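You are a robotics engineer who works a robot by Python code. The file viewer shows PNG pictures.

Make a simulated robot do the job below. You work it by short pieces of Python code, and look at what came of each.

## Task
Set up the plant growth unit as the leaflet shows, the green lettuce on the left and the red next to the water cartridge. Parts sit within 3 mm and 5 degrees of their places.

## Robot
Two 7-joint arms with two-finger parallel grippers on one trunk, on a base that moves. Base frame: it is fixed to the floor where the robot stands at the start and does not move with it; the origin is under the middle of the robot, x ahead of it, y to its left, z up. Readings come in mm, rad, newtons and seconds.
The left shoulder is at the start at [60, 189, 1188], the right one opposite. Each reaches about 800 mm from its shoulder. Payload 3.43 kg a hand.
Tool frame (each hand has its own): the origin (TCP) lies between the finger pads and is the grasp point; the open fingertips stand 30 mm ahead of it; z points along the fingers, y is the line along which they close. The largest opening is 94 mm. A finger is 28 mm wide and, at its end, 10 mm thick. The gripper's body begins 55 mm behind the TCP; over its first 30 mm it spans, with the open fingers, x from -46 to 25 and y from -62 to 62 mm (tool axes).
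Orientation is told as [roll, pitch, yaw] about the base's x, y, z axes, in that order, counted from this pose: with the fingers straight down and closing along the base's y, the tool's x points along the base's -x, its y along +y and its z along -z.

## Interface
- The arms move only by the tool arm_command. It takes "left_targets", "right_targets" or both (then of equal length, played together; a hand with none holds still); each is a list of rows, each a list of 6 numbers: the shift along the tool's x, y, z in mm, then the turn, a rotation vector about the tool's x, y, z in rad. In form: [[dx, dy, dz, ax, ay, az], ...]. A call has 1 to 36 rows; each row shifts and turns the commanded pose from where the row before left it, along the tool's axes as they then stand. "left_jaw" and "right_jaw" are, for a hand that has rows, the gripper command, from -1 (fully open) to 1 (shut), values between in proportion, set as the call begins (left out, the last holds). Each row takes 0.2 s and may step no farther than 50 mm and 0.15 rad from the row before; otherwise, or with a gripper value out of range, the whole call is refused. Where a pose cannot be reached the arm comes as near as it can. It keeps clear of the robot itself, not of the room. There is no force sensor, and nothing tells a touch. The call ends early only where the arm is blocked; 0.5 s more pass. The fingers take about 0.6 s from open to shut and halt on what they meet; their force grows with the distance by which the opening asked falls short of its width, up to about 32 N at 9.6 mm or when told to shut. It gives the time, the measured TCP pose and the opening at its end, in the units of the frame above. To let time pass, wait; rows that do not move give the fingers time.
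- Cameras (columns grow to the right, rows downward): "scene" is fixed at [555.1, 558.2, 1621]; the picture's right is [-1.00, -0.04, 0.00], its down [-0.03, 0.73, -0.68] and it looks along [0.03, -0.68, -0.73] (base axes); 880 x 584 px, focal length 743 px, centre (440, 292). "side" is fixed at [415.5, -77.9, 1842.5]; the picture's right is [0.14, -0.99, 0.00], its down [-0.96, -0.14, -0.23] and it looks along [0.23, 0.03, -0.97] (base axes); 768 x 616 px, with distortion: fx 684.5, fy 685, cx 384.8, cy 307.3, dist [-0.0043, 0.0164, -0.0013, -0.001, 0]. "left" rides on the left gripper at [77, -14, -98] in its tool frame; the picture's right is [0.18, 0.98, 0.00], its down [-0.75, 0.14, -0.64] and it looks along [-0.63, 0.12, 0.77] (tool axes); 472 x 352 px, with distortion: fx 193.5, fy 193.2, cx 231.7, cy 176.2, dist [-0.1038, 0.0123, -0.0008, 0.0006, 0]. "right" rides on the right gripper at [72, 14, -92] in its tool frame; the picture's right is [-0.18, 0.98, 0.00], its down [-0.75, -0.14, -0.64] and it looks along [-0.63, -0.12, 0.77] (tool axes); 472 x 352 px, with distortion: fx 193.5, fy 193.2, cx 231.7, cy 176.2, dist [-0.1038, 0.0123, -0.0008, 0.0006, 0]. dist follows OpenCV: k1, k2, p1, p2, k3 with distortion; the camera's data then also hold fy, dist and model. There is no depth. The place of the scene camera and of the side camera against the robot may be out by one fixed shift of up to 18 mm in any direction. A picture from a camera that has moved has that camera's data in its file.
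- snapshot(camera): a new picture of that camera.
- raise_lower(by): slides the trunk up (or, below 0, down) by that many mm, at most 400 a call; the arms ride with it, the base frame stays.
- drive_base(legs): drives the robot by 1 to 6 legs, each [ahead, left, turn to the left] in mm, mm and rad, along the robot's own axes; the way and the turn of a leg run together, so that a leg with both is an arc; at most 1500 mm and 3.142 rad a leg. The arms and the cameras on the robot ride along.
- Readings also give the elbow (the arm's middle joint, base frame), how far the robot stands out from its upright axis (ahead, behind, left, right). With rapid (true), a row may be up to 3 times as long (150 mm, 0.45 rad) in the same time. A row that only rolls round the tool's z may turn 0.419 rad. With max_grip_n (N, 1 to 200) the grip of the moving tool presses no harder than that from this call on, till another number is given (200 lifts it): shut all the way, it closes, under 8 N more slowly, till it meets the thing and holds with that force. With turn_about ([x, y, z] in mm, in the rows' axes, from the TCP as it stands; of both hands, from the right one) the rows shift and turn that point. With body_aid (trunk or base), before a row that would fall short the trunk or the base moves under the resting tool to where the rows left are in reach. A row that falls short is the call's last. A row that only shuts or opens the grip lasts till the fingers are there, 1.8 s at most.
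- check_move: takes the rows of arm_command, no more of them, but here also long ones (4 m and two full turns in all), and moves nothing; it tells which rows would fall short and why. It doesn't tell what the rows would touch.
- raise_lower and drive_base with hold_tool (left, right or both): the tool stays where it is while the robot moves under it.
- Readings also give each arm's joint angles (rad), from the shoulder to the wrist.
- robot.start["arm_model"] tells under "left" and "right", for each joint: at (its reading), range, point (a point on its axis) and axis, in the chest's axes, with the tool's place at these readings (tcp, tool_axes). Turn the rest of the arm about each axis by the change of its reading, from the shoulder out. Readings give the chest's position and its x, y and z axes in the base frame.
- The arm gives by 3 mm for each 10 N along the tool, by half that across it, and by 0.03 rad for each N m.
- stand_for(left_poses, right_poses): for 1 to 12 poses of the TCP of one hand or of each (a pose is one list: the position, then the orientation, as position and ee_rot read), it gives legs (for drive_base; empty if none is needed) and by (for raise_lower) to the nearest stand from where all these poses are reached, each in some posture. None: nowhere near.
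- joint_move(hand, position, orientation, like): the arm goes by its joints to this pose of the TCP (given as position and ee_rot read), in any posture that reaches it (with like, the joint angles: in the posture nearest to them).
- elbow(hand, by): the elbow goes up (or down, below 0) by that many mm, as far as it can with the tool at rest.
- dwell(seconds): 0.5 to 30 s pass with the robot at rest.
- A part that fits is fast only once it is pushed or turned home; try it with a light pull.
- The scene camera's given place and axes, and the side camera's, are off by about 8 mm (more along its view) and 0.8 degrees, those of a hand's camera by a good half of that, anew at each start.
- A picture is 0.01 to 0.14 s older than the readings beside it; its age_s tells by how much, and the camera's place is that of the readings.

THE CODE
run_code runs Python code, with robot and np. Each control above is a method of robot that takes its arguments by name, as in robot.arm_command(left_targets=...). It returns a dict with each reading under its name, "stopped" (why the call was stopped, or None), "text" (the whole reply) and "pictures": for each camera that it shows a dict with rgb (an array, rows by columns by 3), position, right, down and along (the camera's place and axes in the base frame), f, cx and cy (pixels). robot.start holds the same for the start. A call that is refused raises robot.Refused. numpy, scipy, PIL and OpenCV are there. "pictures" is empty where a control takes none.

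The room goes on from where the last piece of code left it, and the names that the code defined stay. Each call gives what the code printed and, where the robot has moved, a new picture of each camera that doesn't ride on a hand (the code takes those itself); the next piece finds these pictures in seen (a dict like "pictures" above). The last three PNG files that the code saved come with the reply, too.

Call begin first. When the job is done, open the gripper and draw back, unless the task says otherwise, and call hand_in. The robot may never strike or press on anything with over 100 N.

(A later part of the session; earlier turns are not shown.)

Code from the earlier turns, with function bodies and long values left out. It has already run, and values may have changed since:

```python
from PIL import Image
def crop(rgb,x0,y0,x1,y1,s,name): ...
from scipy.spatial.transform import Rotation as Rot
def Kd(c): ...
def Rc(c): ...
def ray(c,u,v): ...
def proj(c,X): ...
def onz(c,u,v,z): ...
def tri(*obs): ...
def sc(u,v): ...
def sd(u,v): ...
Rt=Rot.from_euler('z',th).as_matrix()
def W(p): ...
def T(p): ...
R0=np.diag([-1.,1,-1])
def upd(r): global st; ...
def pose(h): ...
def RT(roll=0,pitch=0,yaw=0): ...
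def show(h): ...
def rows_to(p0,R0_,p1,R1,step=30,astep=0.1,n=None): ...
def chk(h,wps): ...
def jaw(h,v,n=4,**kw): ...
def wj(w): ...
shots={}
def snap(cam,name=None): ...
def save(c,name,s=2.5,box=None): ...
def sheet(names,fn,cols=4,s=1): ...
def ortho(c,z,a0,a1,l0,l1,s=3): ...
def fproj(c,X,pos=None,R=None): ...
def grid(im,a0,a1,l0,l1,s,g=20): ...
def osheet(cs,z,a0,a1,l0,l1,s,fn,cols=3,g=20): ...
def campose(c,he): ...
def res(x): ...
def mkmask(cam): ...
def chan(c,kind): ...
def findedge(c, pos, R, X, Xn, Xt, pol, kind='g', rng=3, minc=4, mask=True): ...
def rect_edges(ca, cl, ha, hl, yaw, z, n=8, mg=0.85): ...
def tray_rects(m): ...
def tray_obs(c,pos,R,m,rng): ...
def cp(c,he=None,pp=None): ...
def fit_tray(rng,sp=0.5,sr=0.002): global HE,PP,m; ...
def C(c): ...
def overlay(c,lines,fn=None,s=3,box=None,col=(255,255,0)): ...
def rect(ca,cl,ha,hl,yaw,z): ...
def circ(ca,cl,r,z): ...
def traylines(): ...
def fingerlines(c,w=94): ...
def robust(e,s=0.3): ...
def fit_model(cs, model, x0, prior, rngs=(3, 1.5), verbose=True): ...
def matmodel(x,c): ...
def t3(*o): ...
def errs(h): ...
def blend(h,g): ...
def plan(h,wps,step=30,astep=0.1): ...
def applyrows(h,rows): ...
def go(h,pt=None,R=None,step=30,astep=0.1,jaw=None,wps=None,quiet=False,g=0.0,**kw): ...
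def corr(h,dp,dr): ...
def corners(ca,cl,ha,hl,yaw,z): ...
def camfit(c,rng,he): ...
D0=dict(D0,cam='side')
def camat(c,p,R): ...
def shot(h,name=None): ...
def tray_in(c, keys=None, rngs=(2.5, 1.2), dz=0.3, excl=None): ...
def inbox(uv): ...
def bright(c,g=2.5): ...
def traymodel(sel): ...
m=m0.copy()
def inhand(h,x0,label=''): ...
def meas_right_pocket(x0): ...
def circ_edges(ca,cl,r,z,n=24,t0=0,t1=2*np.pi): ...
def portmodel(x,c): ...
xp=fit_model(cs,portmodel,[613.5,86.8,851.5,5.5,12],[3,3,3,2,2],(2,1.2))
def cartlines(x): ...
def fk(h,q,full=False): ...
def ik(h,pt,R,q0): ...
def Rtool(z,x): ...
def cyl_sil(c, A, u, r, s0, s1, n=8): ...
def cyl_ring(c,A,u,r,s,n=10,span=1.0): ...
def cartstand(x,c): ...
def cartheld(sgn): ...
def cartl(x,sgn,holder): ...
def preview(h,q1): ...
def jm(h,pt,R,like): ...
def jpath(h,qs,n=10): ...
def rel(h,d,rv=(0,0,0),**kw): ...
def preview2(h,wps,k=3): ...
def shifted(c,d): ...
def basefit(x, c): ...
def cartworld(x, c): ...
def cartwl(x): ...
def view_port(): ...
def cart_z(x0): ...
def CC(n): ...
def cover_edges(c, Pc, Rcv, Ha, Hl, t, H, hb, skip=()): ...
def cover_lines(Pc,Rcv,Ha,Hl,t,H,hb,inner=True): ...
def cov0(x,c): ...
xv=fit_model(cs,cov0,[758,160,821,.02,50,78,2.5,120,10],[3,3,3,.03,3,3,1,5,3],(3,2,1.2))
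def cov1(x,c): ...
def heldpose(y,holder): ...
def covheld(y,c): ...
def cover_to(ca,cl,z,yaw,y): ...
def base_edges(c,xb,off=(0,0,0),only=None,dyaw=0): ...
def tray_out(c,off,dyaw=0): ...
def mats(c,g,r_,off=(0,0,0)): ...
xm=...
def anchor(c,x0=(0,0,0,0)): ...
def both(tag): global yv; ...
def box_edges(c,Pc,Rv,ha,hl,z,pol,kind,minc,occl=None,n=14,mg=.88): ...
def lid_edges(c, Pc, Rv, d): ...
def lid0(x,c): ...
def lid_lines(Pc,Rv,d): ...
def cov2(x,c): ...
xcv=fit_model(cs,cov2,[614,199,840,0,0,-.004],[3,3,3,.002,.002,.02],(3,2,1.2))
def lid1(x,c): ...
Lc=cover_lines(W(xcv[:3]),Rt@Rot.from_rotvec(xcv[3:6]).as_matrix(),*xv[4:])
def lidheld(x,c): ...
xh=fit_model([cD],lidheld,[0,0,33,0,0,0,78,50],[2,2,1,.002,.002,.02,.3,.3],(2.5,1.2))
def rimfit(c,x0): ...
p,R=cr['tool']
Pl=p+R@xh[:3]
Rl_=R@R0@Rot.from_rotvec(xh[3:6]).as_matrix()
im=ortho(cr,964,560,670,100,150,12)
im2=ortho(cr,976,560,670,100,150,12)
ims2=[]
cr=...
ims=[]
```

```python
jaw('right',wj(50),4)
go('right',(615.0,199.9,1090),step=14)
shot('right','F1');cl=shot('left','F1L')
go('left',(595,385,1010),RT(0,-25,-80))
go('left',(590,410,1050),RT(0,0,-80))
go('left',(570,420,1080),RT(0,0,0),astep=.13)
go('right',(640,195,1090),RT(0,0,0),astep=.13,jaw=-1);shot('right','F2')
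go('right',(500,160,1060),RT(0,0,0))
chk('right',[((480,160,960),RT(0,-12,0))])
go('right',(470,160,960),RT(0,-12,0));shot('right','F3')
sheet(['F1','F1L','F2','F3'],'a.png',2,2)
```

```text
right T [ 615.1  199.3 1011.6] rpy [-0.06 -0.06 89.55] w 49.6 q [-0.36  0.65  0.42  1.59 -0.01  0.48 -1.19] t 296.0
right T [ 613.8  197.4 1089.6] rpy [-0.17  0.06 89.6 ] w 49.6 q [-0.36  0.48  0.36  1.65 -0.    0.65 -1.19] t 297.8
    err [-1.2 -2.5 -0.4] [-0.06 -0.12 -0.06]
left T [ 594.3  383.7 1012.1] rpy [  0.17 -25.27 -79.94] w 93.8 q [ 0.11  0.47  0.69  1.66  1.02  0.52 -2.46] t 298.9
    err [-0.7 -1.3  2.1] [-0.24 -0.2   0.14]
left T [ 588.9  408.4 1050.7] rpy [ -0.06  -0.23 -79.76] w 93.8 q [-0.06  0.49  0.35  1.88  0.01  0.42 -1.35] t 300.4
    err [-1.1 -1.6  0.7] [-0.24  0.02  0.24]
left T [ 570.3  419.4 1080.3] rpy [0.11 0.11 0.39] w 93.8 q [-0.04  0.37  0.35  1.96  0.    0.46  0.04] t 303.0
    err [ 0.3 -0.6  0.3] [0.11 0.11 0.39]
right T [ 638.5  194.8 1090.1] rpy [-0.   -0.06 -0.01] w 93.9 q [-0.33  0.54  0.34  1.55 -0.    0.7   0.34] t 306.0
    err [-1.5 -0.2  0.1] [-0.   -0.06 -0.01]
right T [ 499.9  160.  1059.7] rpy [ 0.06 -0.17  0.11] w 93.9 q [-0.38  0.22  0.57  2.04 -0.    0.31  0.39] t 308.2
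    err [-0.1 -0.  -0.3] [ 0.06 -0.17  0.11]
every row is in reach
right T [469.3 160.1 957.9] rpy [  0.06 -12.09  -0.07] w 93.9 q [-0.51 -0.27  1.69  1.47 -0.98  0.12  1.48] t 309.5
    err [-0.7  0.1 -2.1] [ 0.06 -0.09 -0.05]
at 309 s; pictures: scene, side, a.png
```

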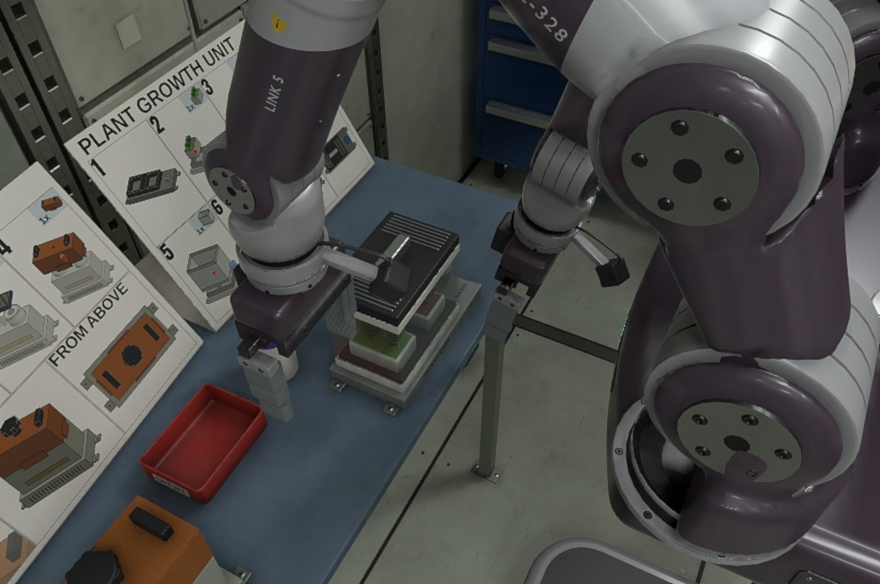

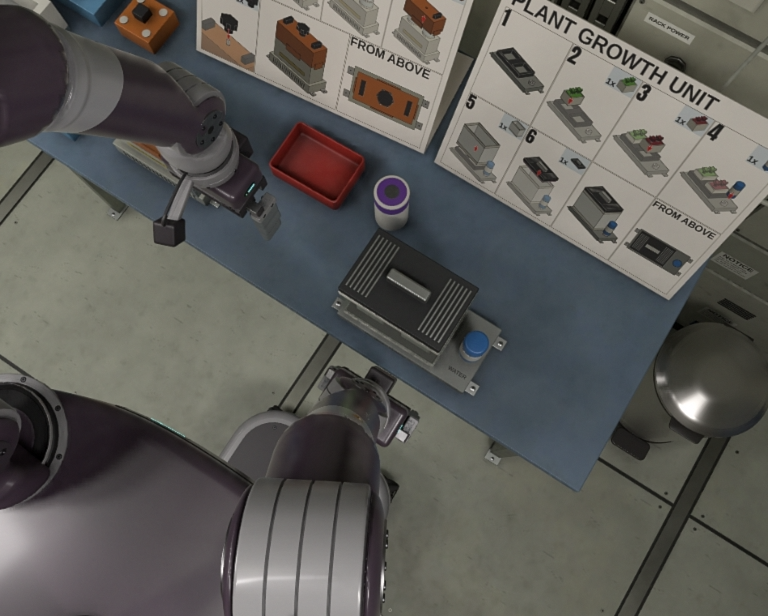

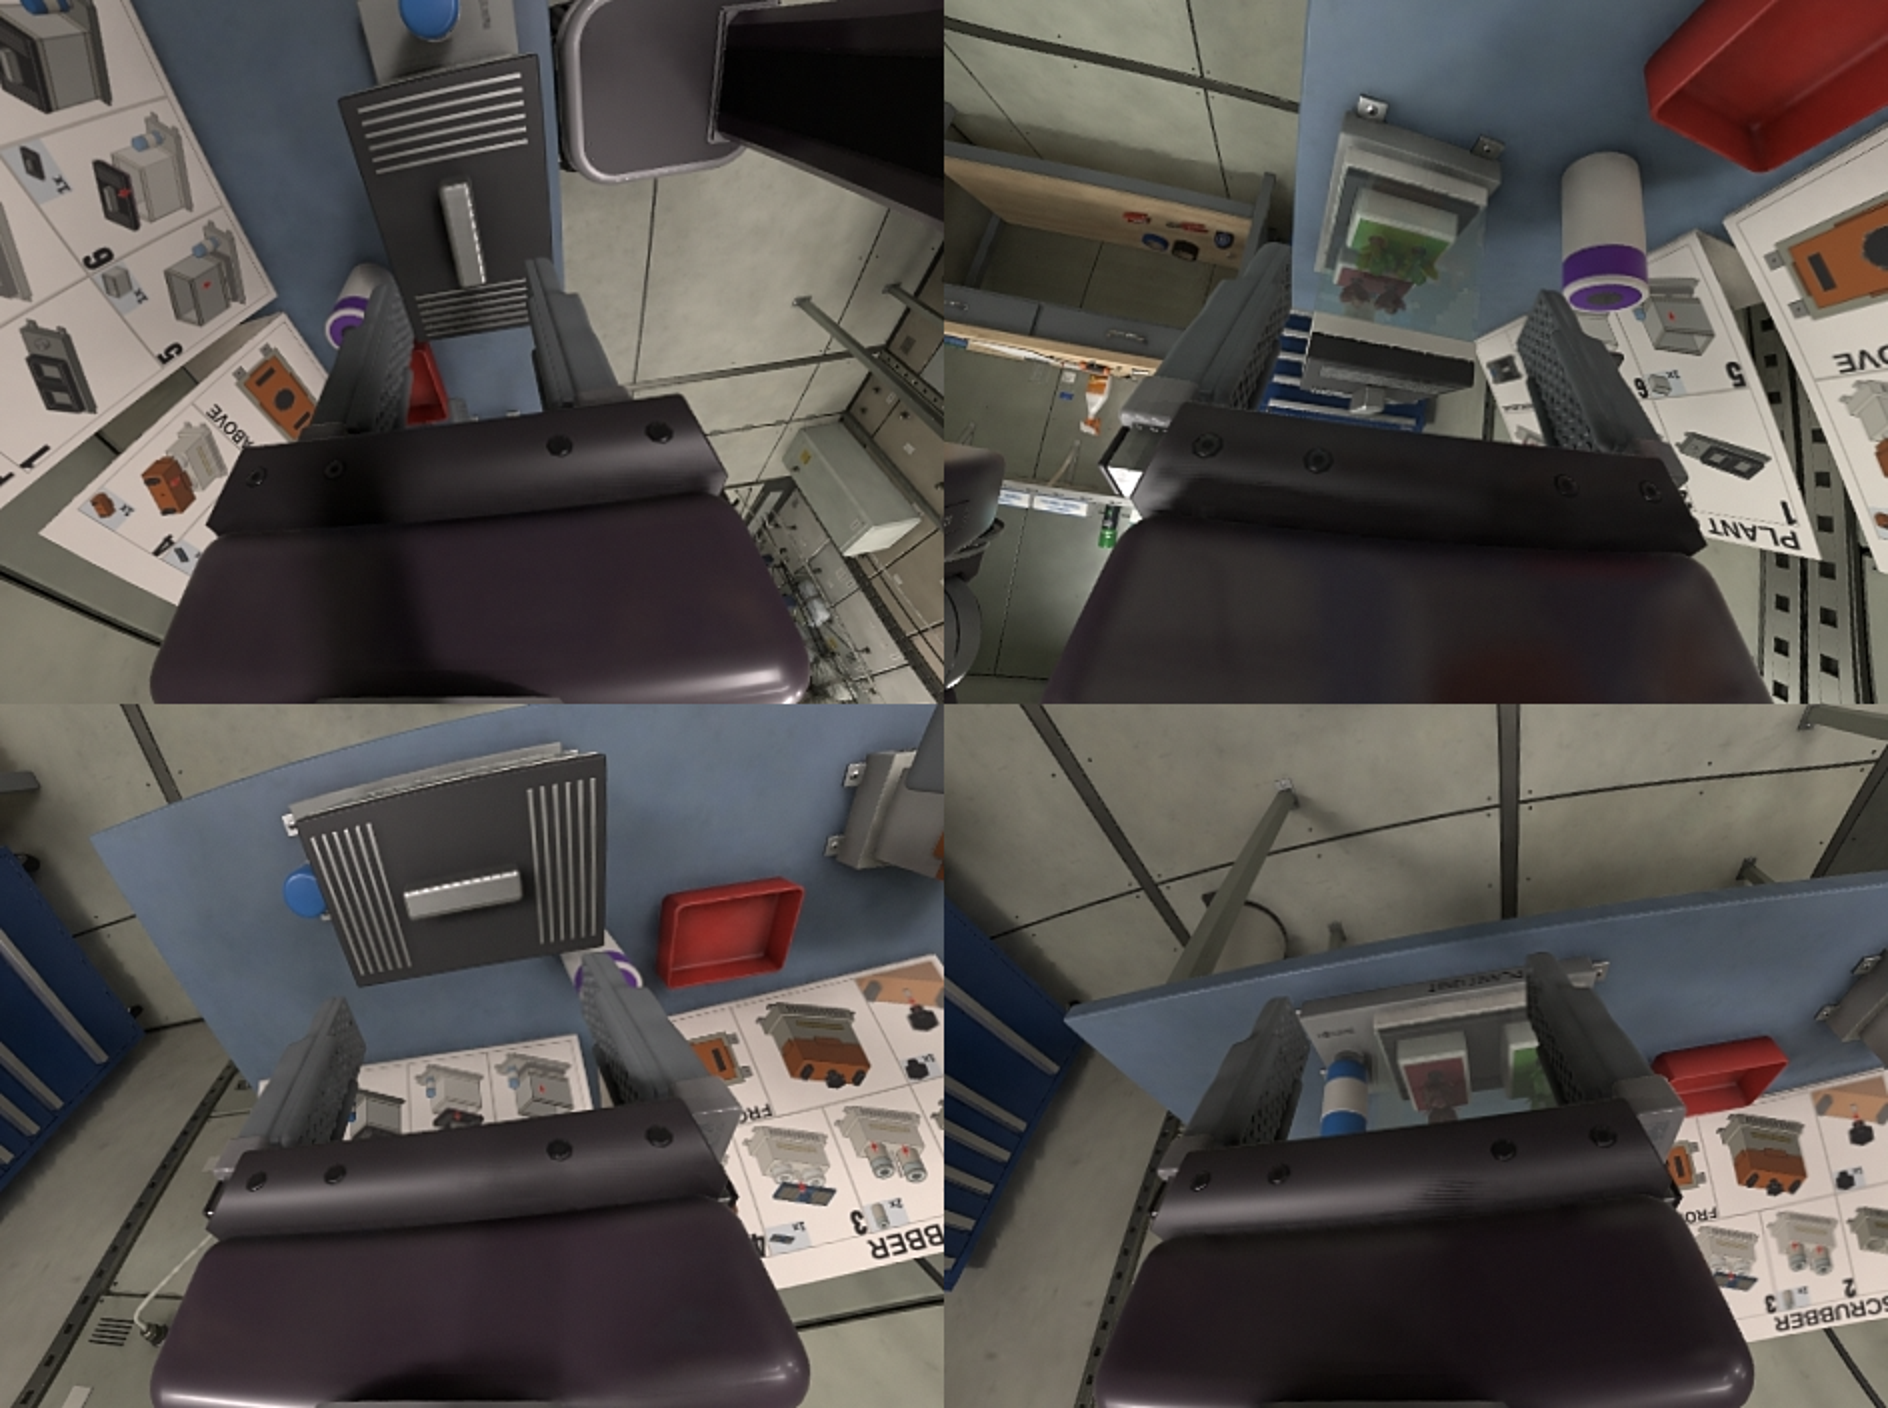

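```python
cs=[]
for n in['F1','F2']:
    c=C(n);c['mask']=False;cs.append(c)
def lidfin(x,c):
    Rv=Rt@Rot.from_rotvec([x[3],x[4],0]).as_matrix()@Rot.from_euler('z',np.pi/2+x[5]).as_matrix()
    return box_edges(c,W(x[:3]),Rv,78.3,49.7,-1,1,'b',10,True)+box_edges(c,W(x[:3]),Rv,29.95,8.07,16.1,-1,'g',20,None,8,.7)
xf=fit_model(cs,lidfin,[614.3,199.3,979,0,0,-.005],[3,3,3,.03,.03,.03],(2.5,1.2))
print('lid off tray centre',xf[:2]-m[:2],'tilt/yaw deg',np.degrees([xf[3],xf[4],xf[5]-m[2]]))
print('cover off',xcv[:2]-m[:2],'green off',xm[:2]-[m[0]+.2,m[1]+m[9]],'red off',xm[4:6]-[m[0]-.2,m[1]-m[9]])
go('right',(500,140,1060),RT(0,0,0));go('right',(500,20,1130),RT(0,0,0))
go('left',(500,440,1140),RT(0,0,0))
upd(robot.dwell(seconds=2))
d1=snap('side')
Image.fromarray(np.hstack([D0['rgb'][0:430,60:680],d1['rgb'][0:430,60:680]])).resize((1860,645),Image.BICUBIC).save('a.png')
Image.fromarray(shots['F3']['rgb'][115:225,150:340]).rotate(180).resize((190*7,110*7),Image.BICUBIC).save('b.png')
```

```text
n 125 mad px 0.29 [615.309 197.869 978.318  -0.003   0.019  -0.005]
lid off tray centre [ 1.251 -0.892] tilt/yaw deg [-0.143  1.069  0.02 ]
cover off [0.553 0.48 ] green off [-0.079  0.481] red off [-0.808  0.606]
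right T [ 499.   139.7 1059.9] rpy [-0.06 -0.06  0.05] w 93.9 q [-0.32  0.64 -0.19  2.51 -0.03  0.18  0.35] t 311.2
    err [-1.  -0.3 -0.1] [-0.06 -0.06  0.05]
right T [ 497.4   20.  1129.5] rpy [ 0.4  -0.17 -0.07] w 93.9 q [ 0.13  0.39 -0.26  2.55  0.01  0.45 -0.13] t 312.6
    err [-2.6 -0.  -0.5] [ 0.4  -0.17 -0.06]
left T [ 498.9  438.5 1140.5] rpy [-0.06 -0.34  0.16] w 93.8 q [ 0.04  0.08  0.26  2.26  0.    0.54 -0.04] t 313.9
    err [-1.1 -1.5  0.5] [-0.06 -0.34  0.16]
at 316 s; pictures: scene, side, a.png, b.png
```

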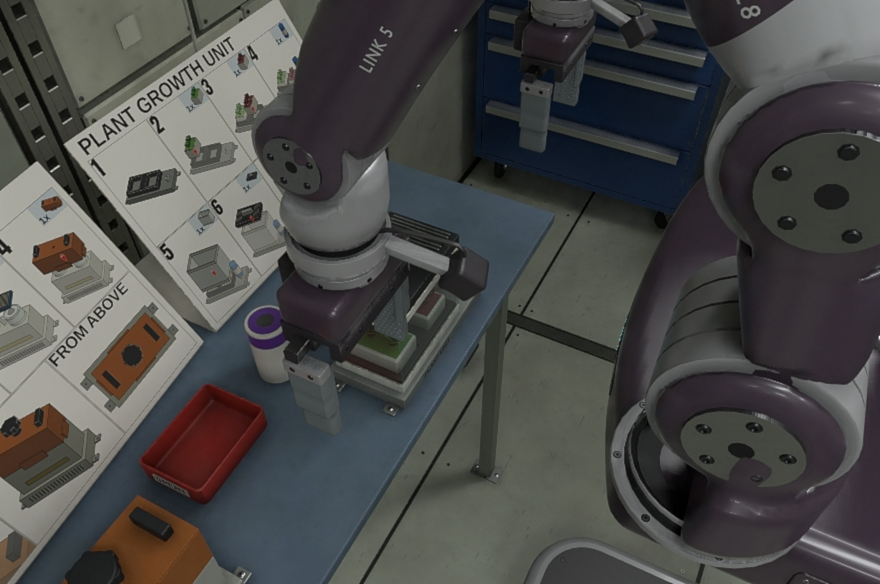

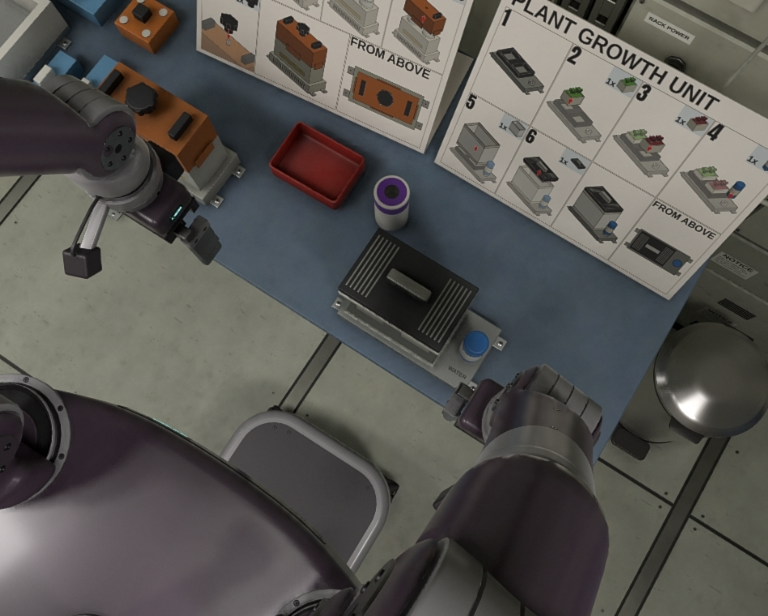

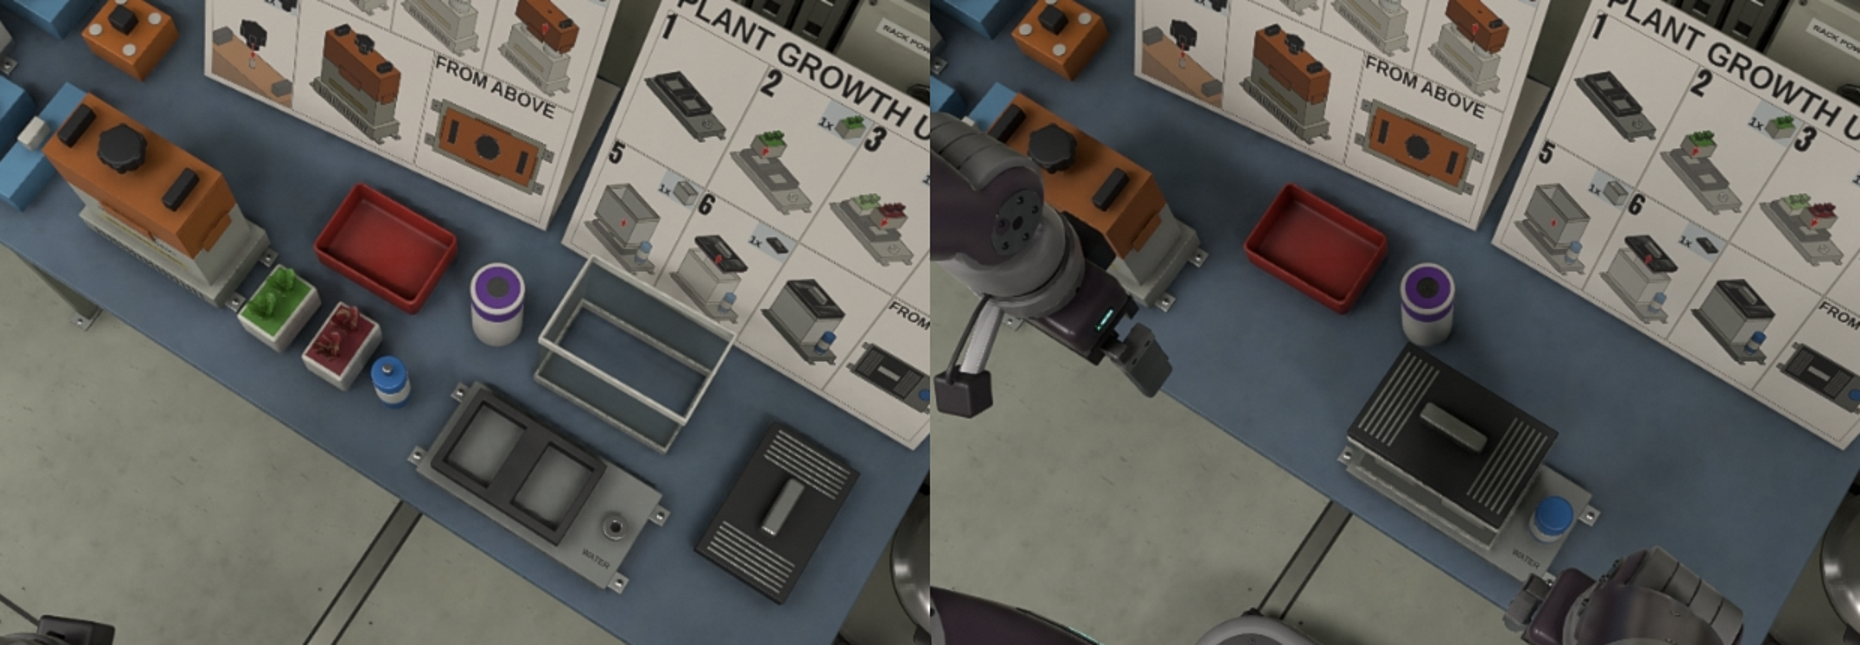

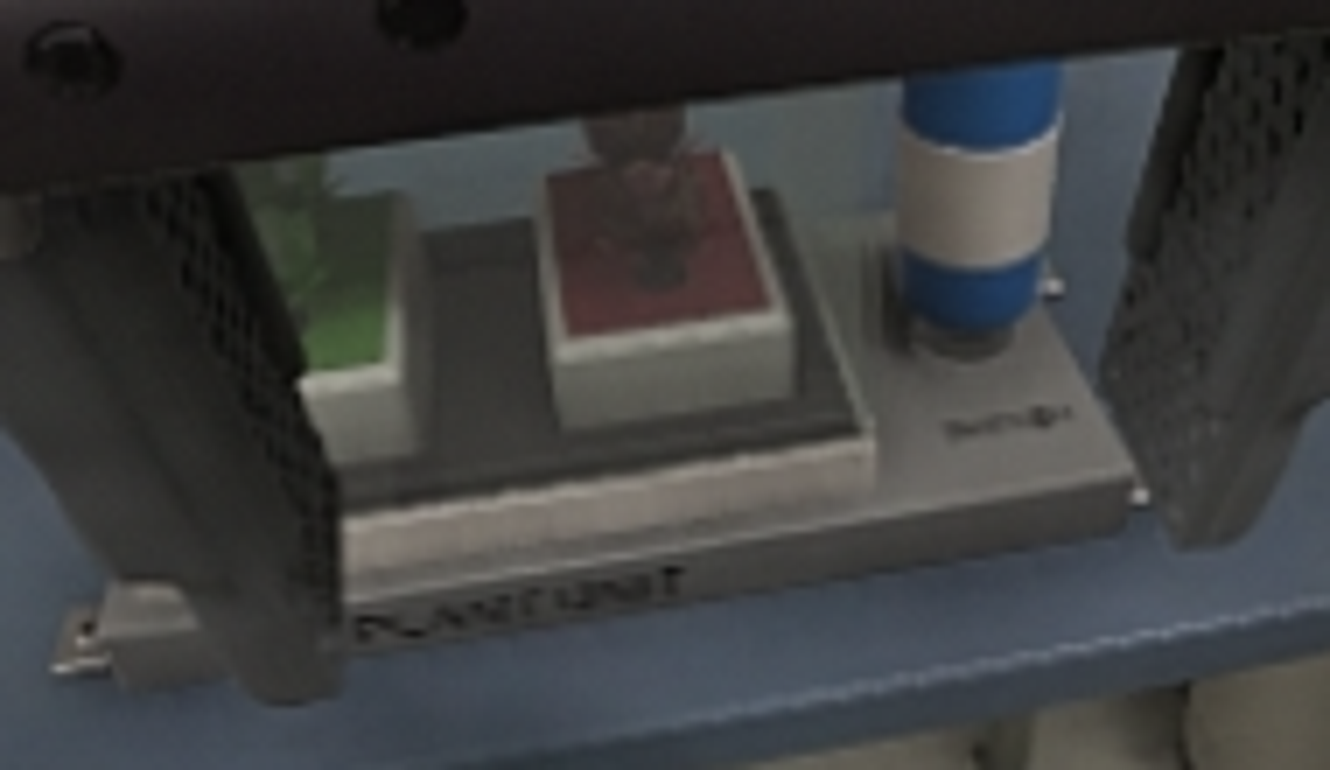

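Request:
hand_in()

```text
Handed in.
```

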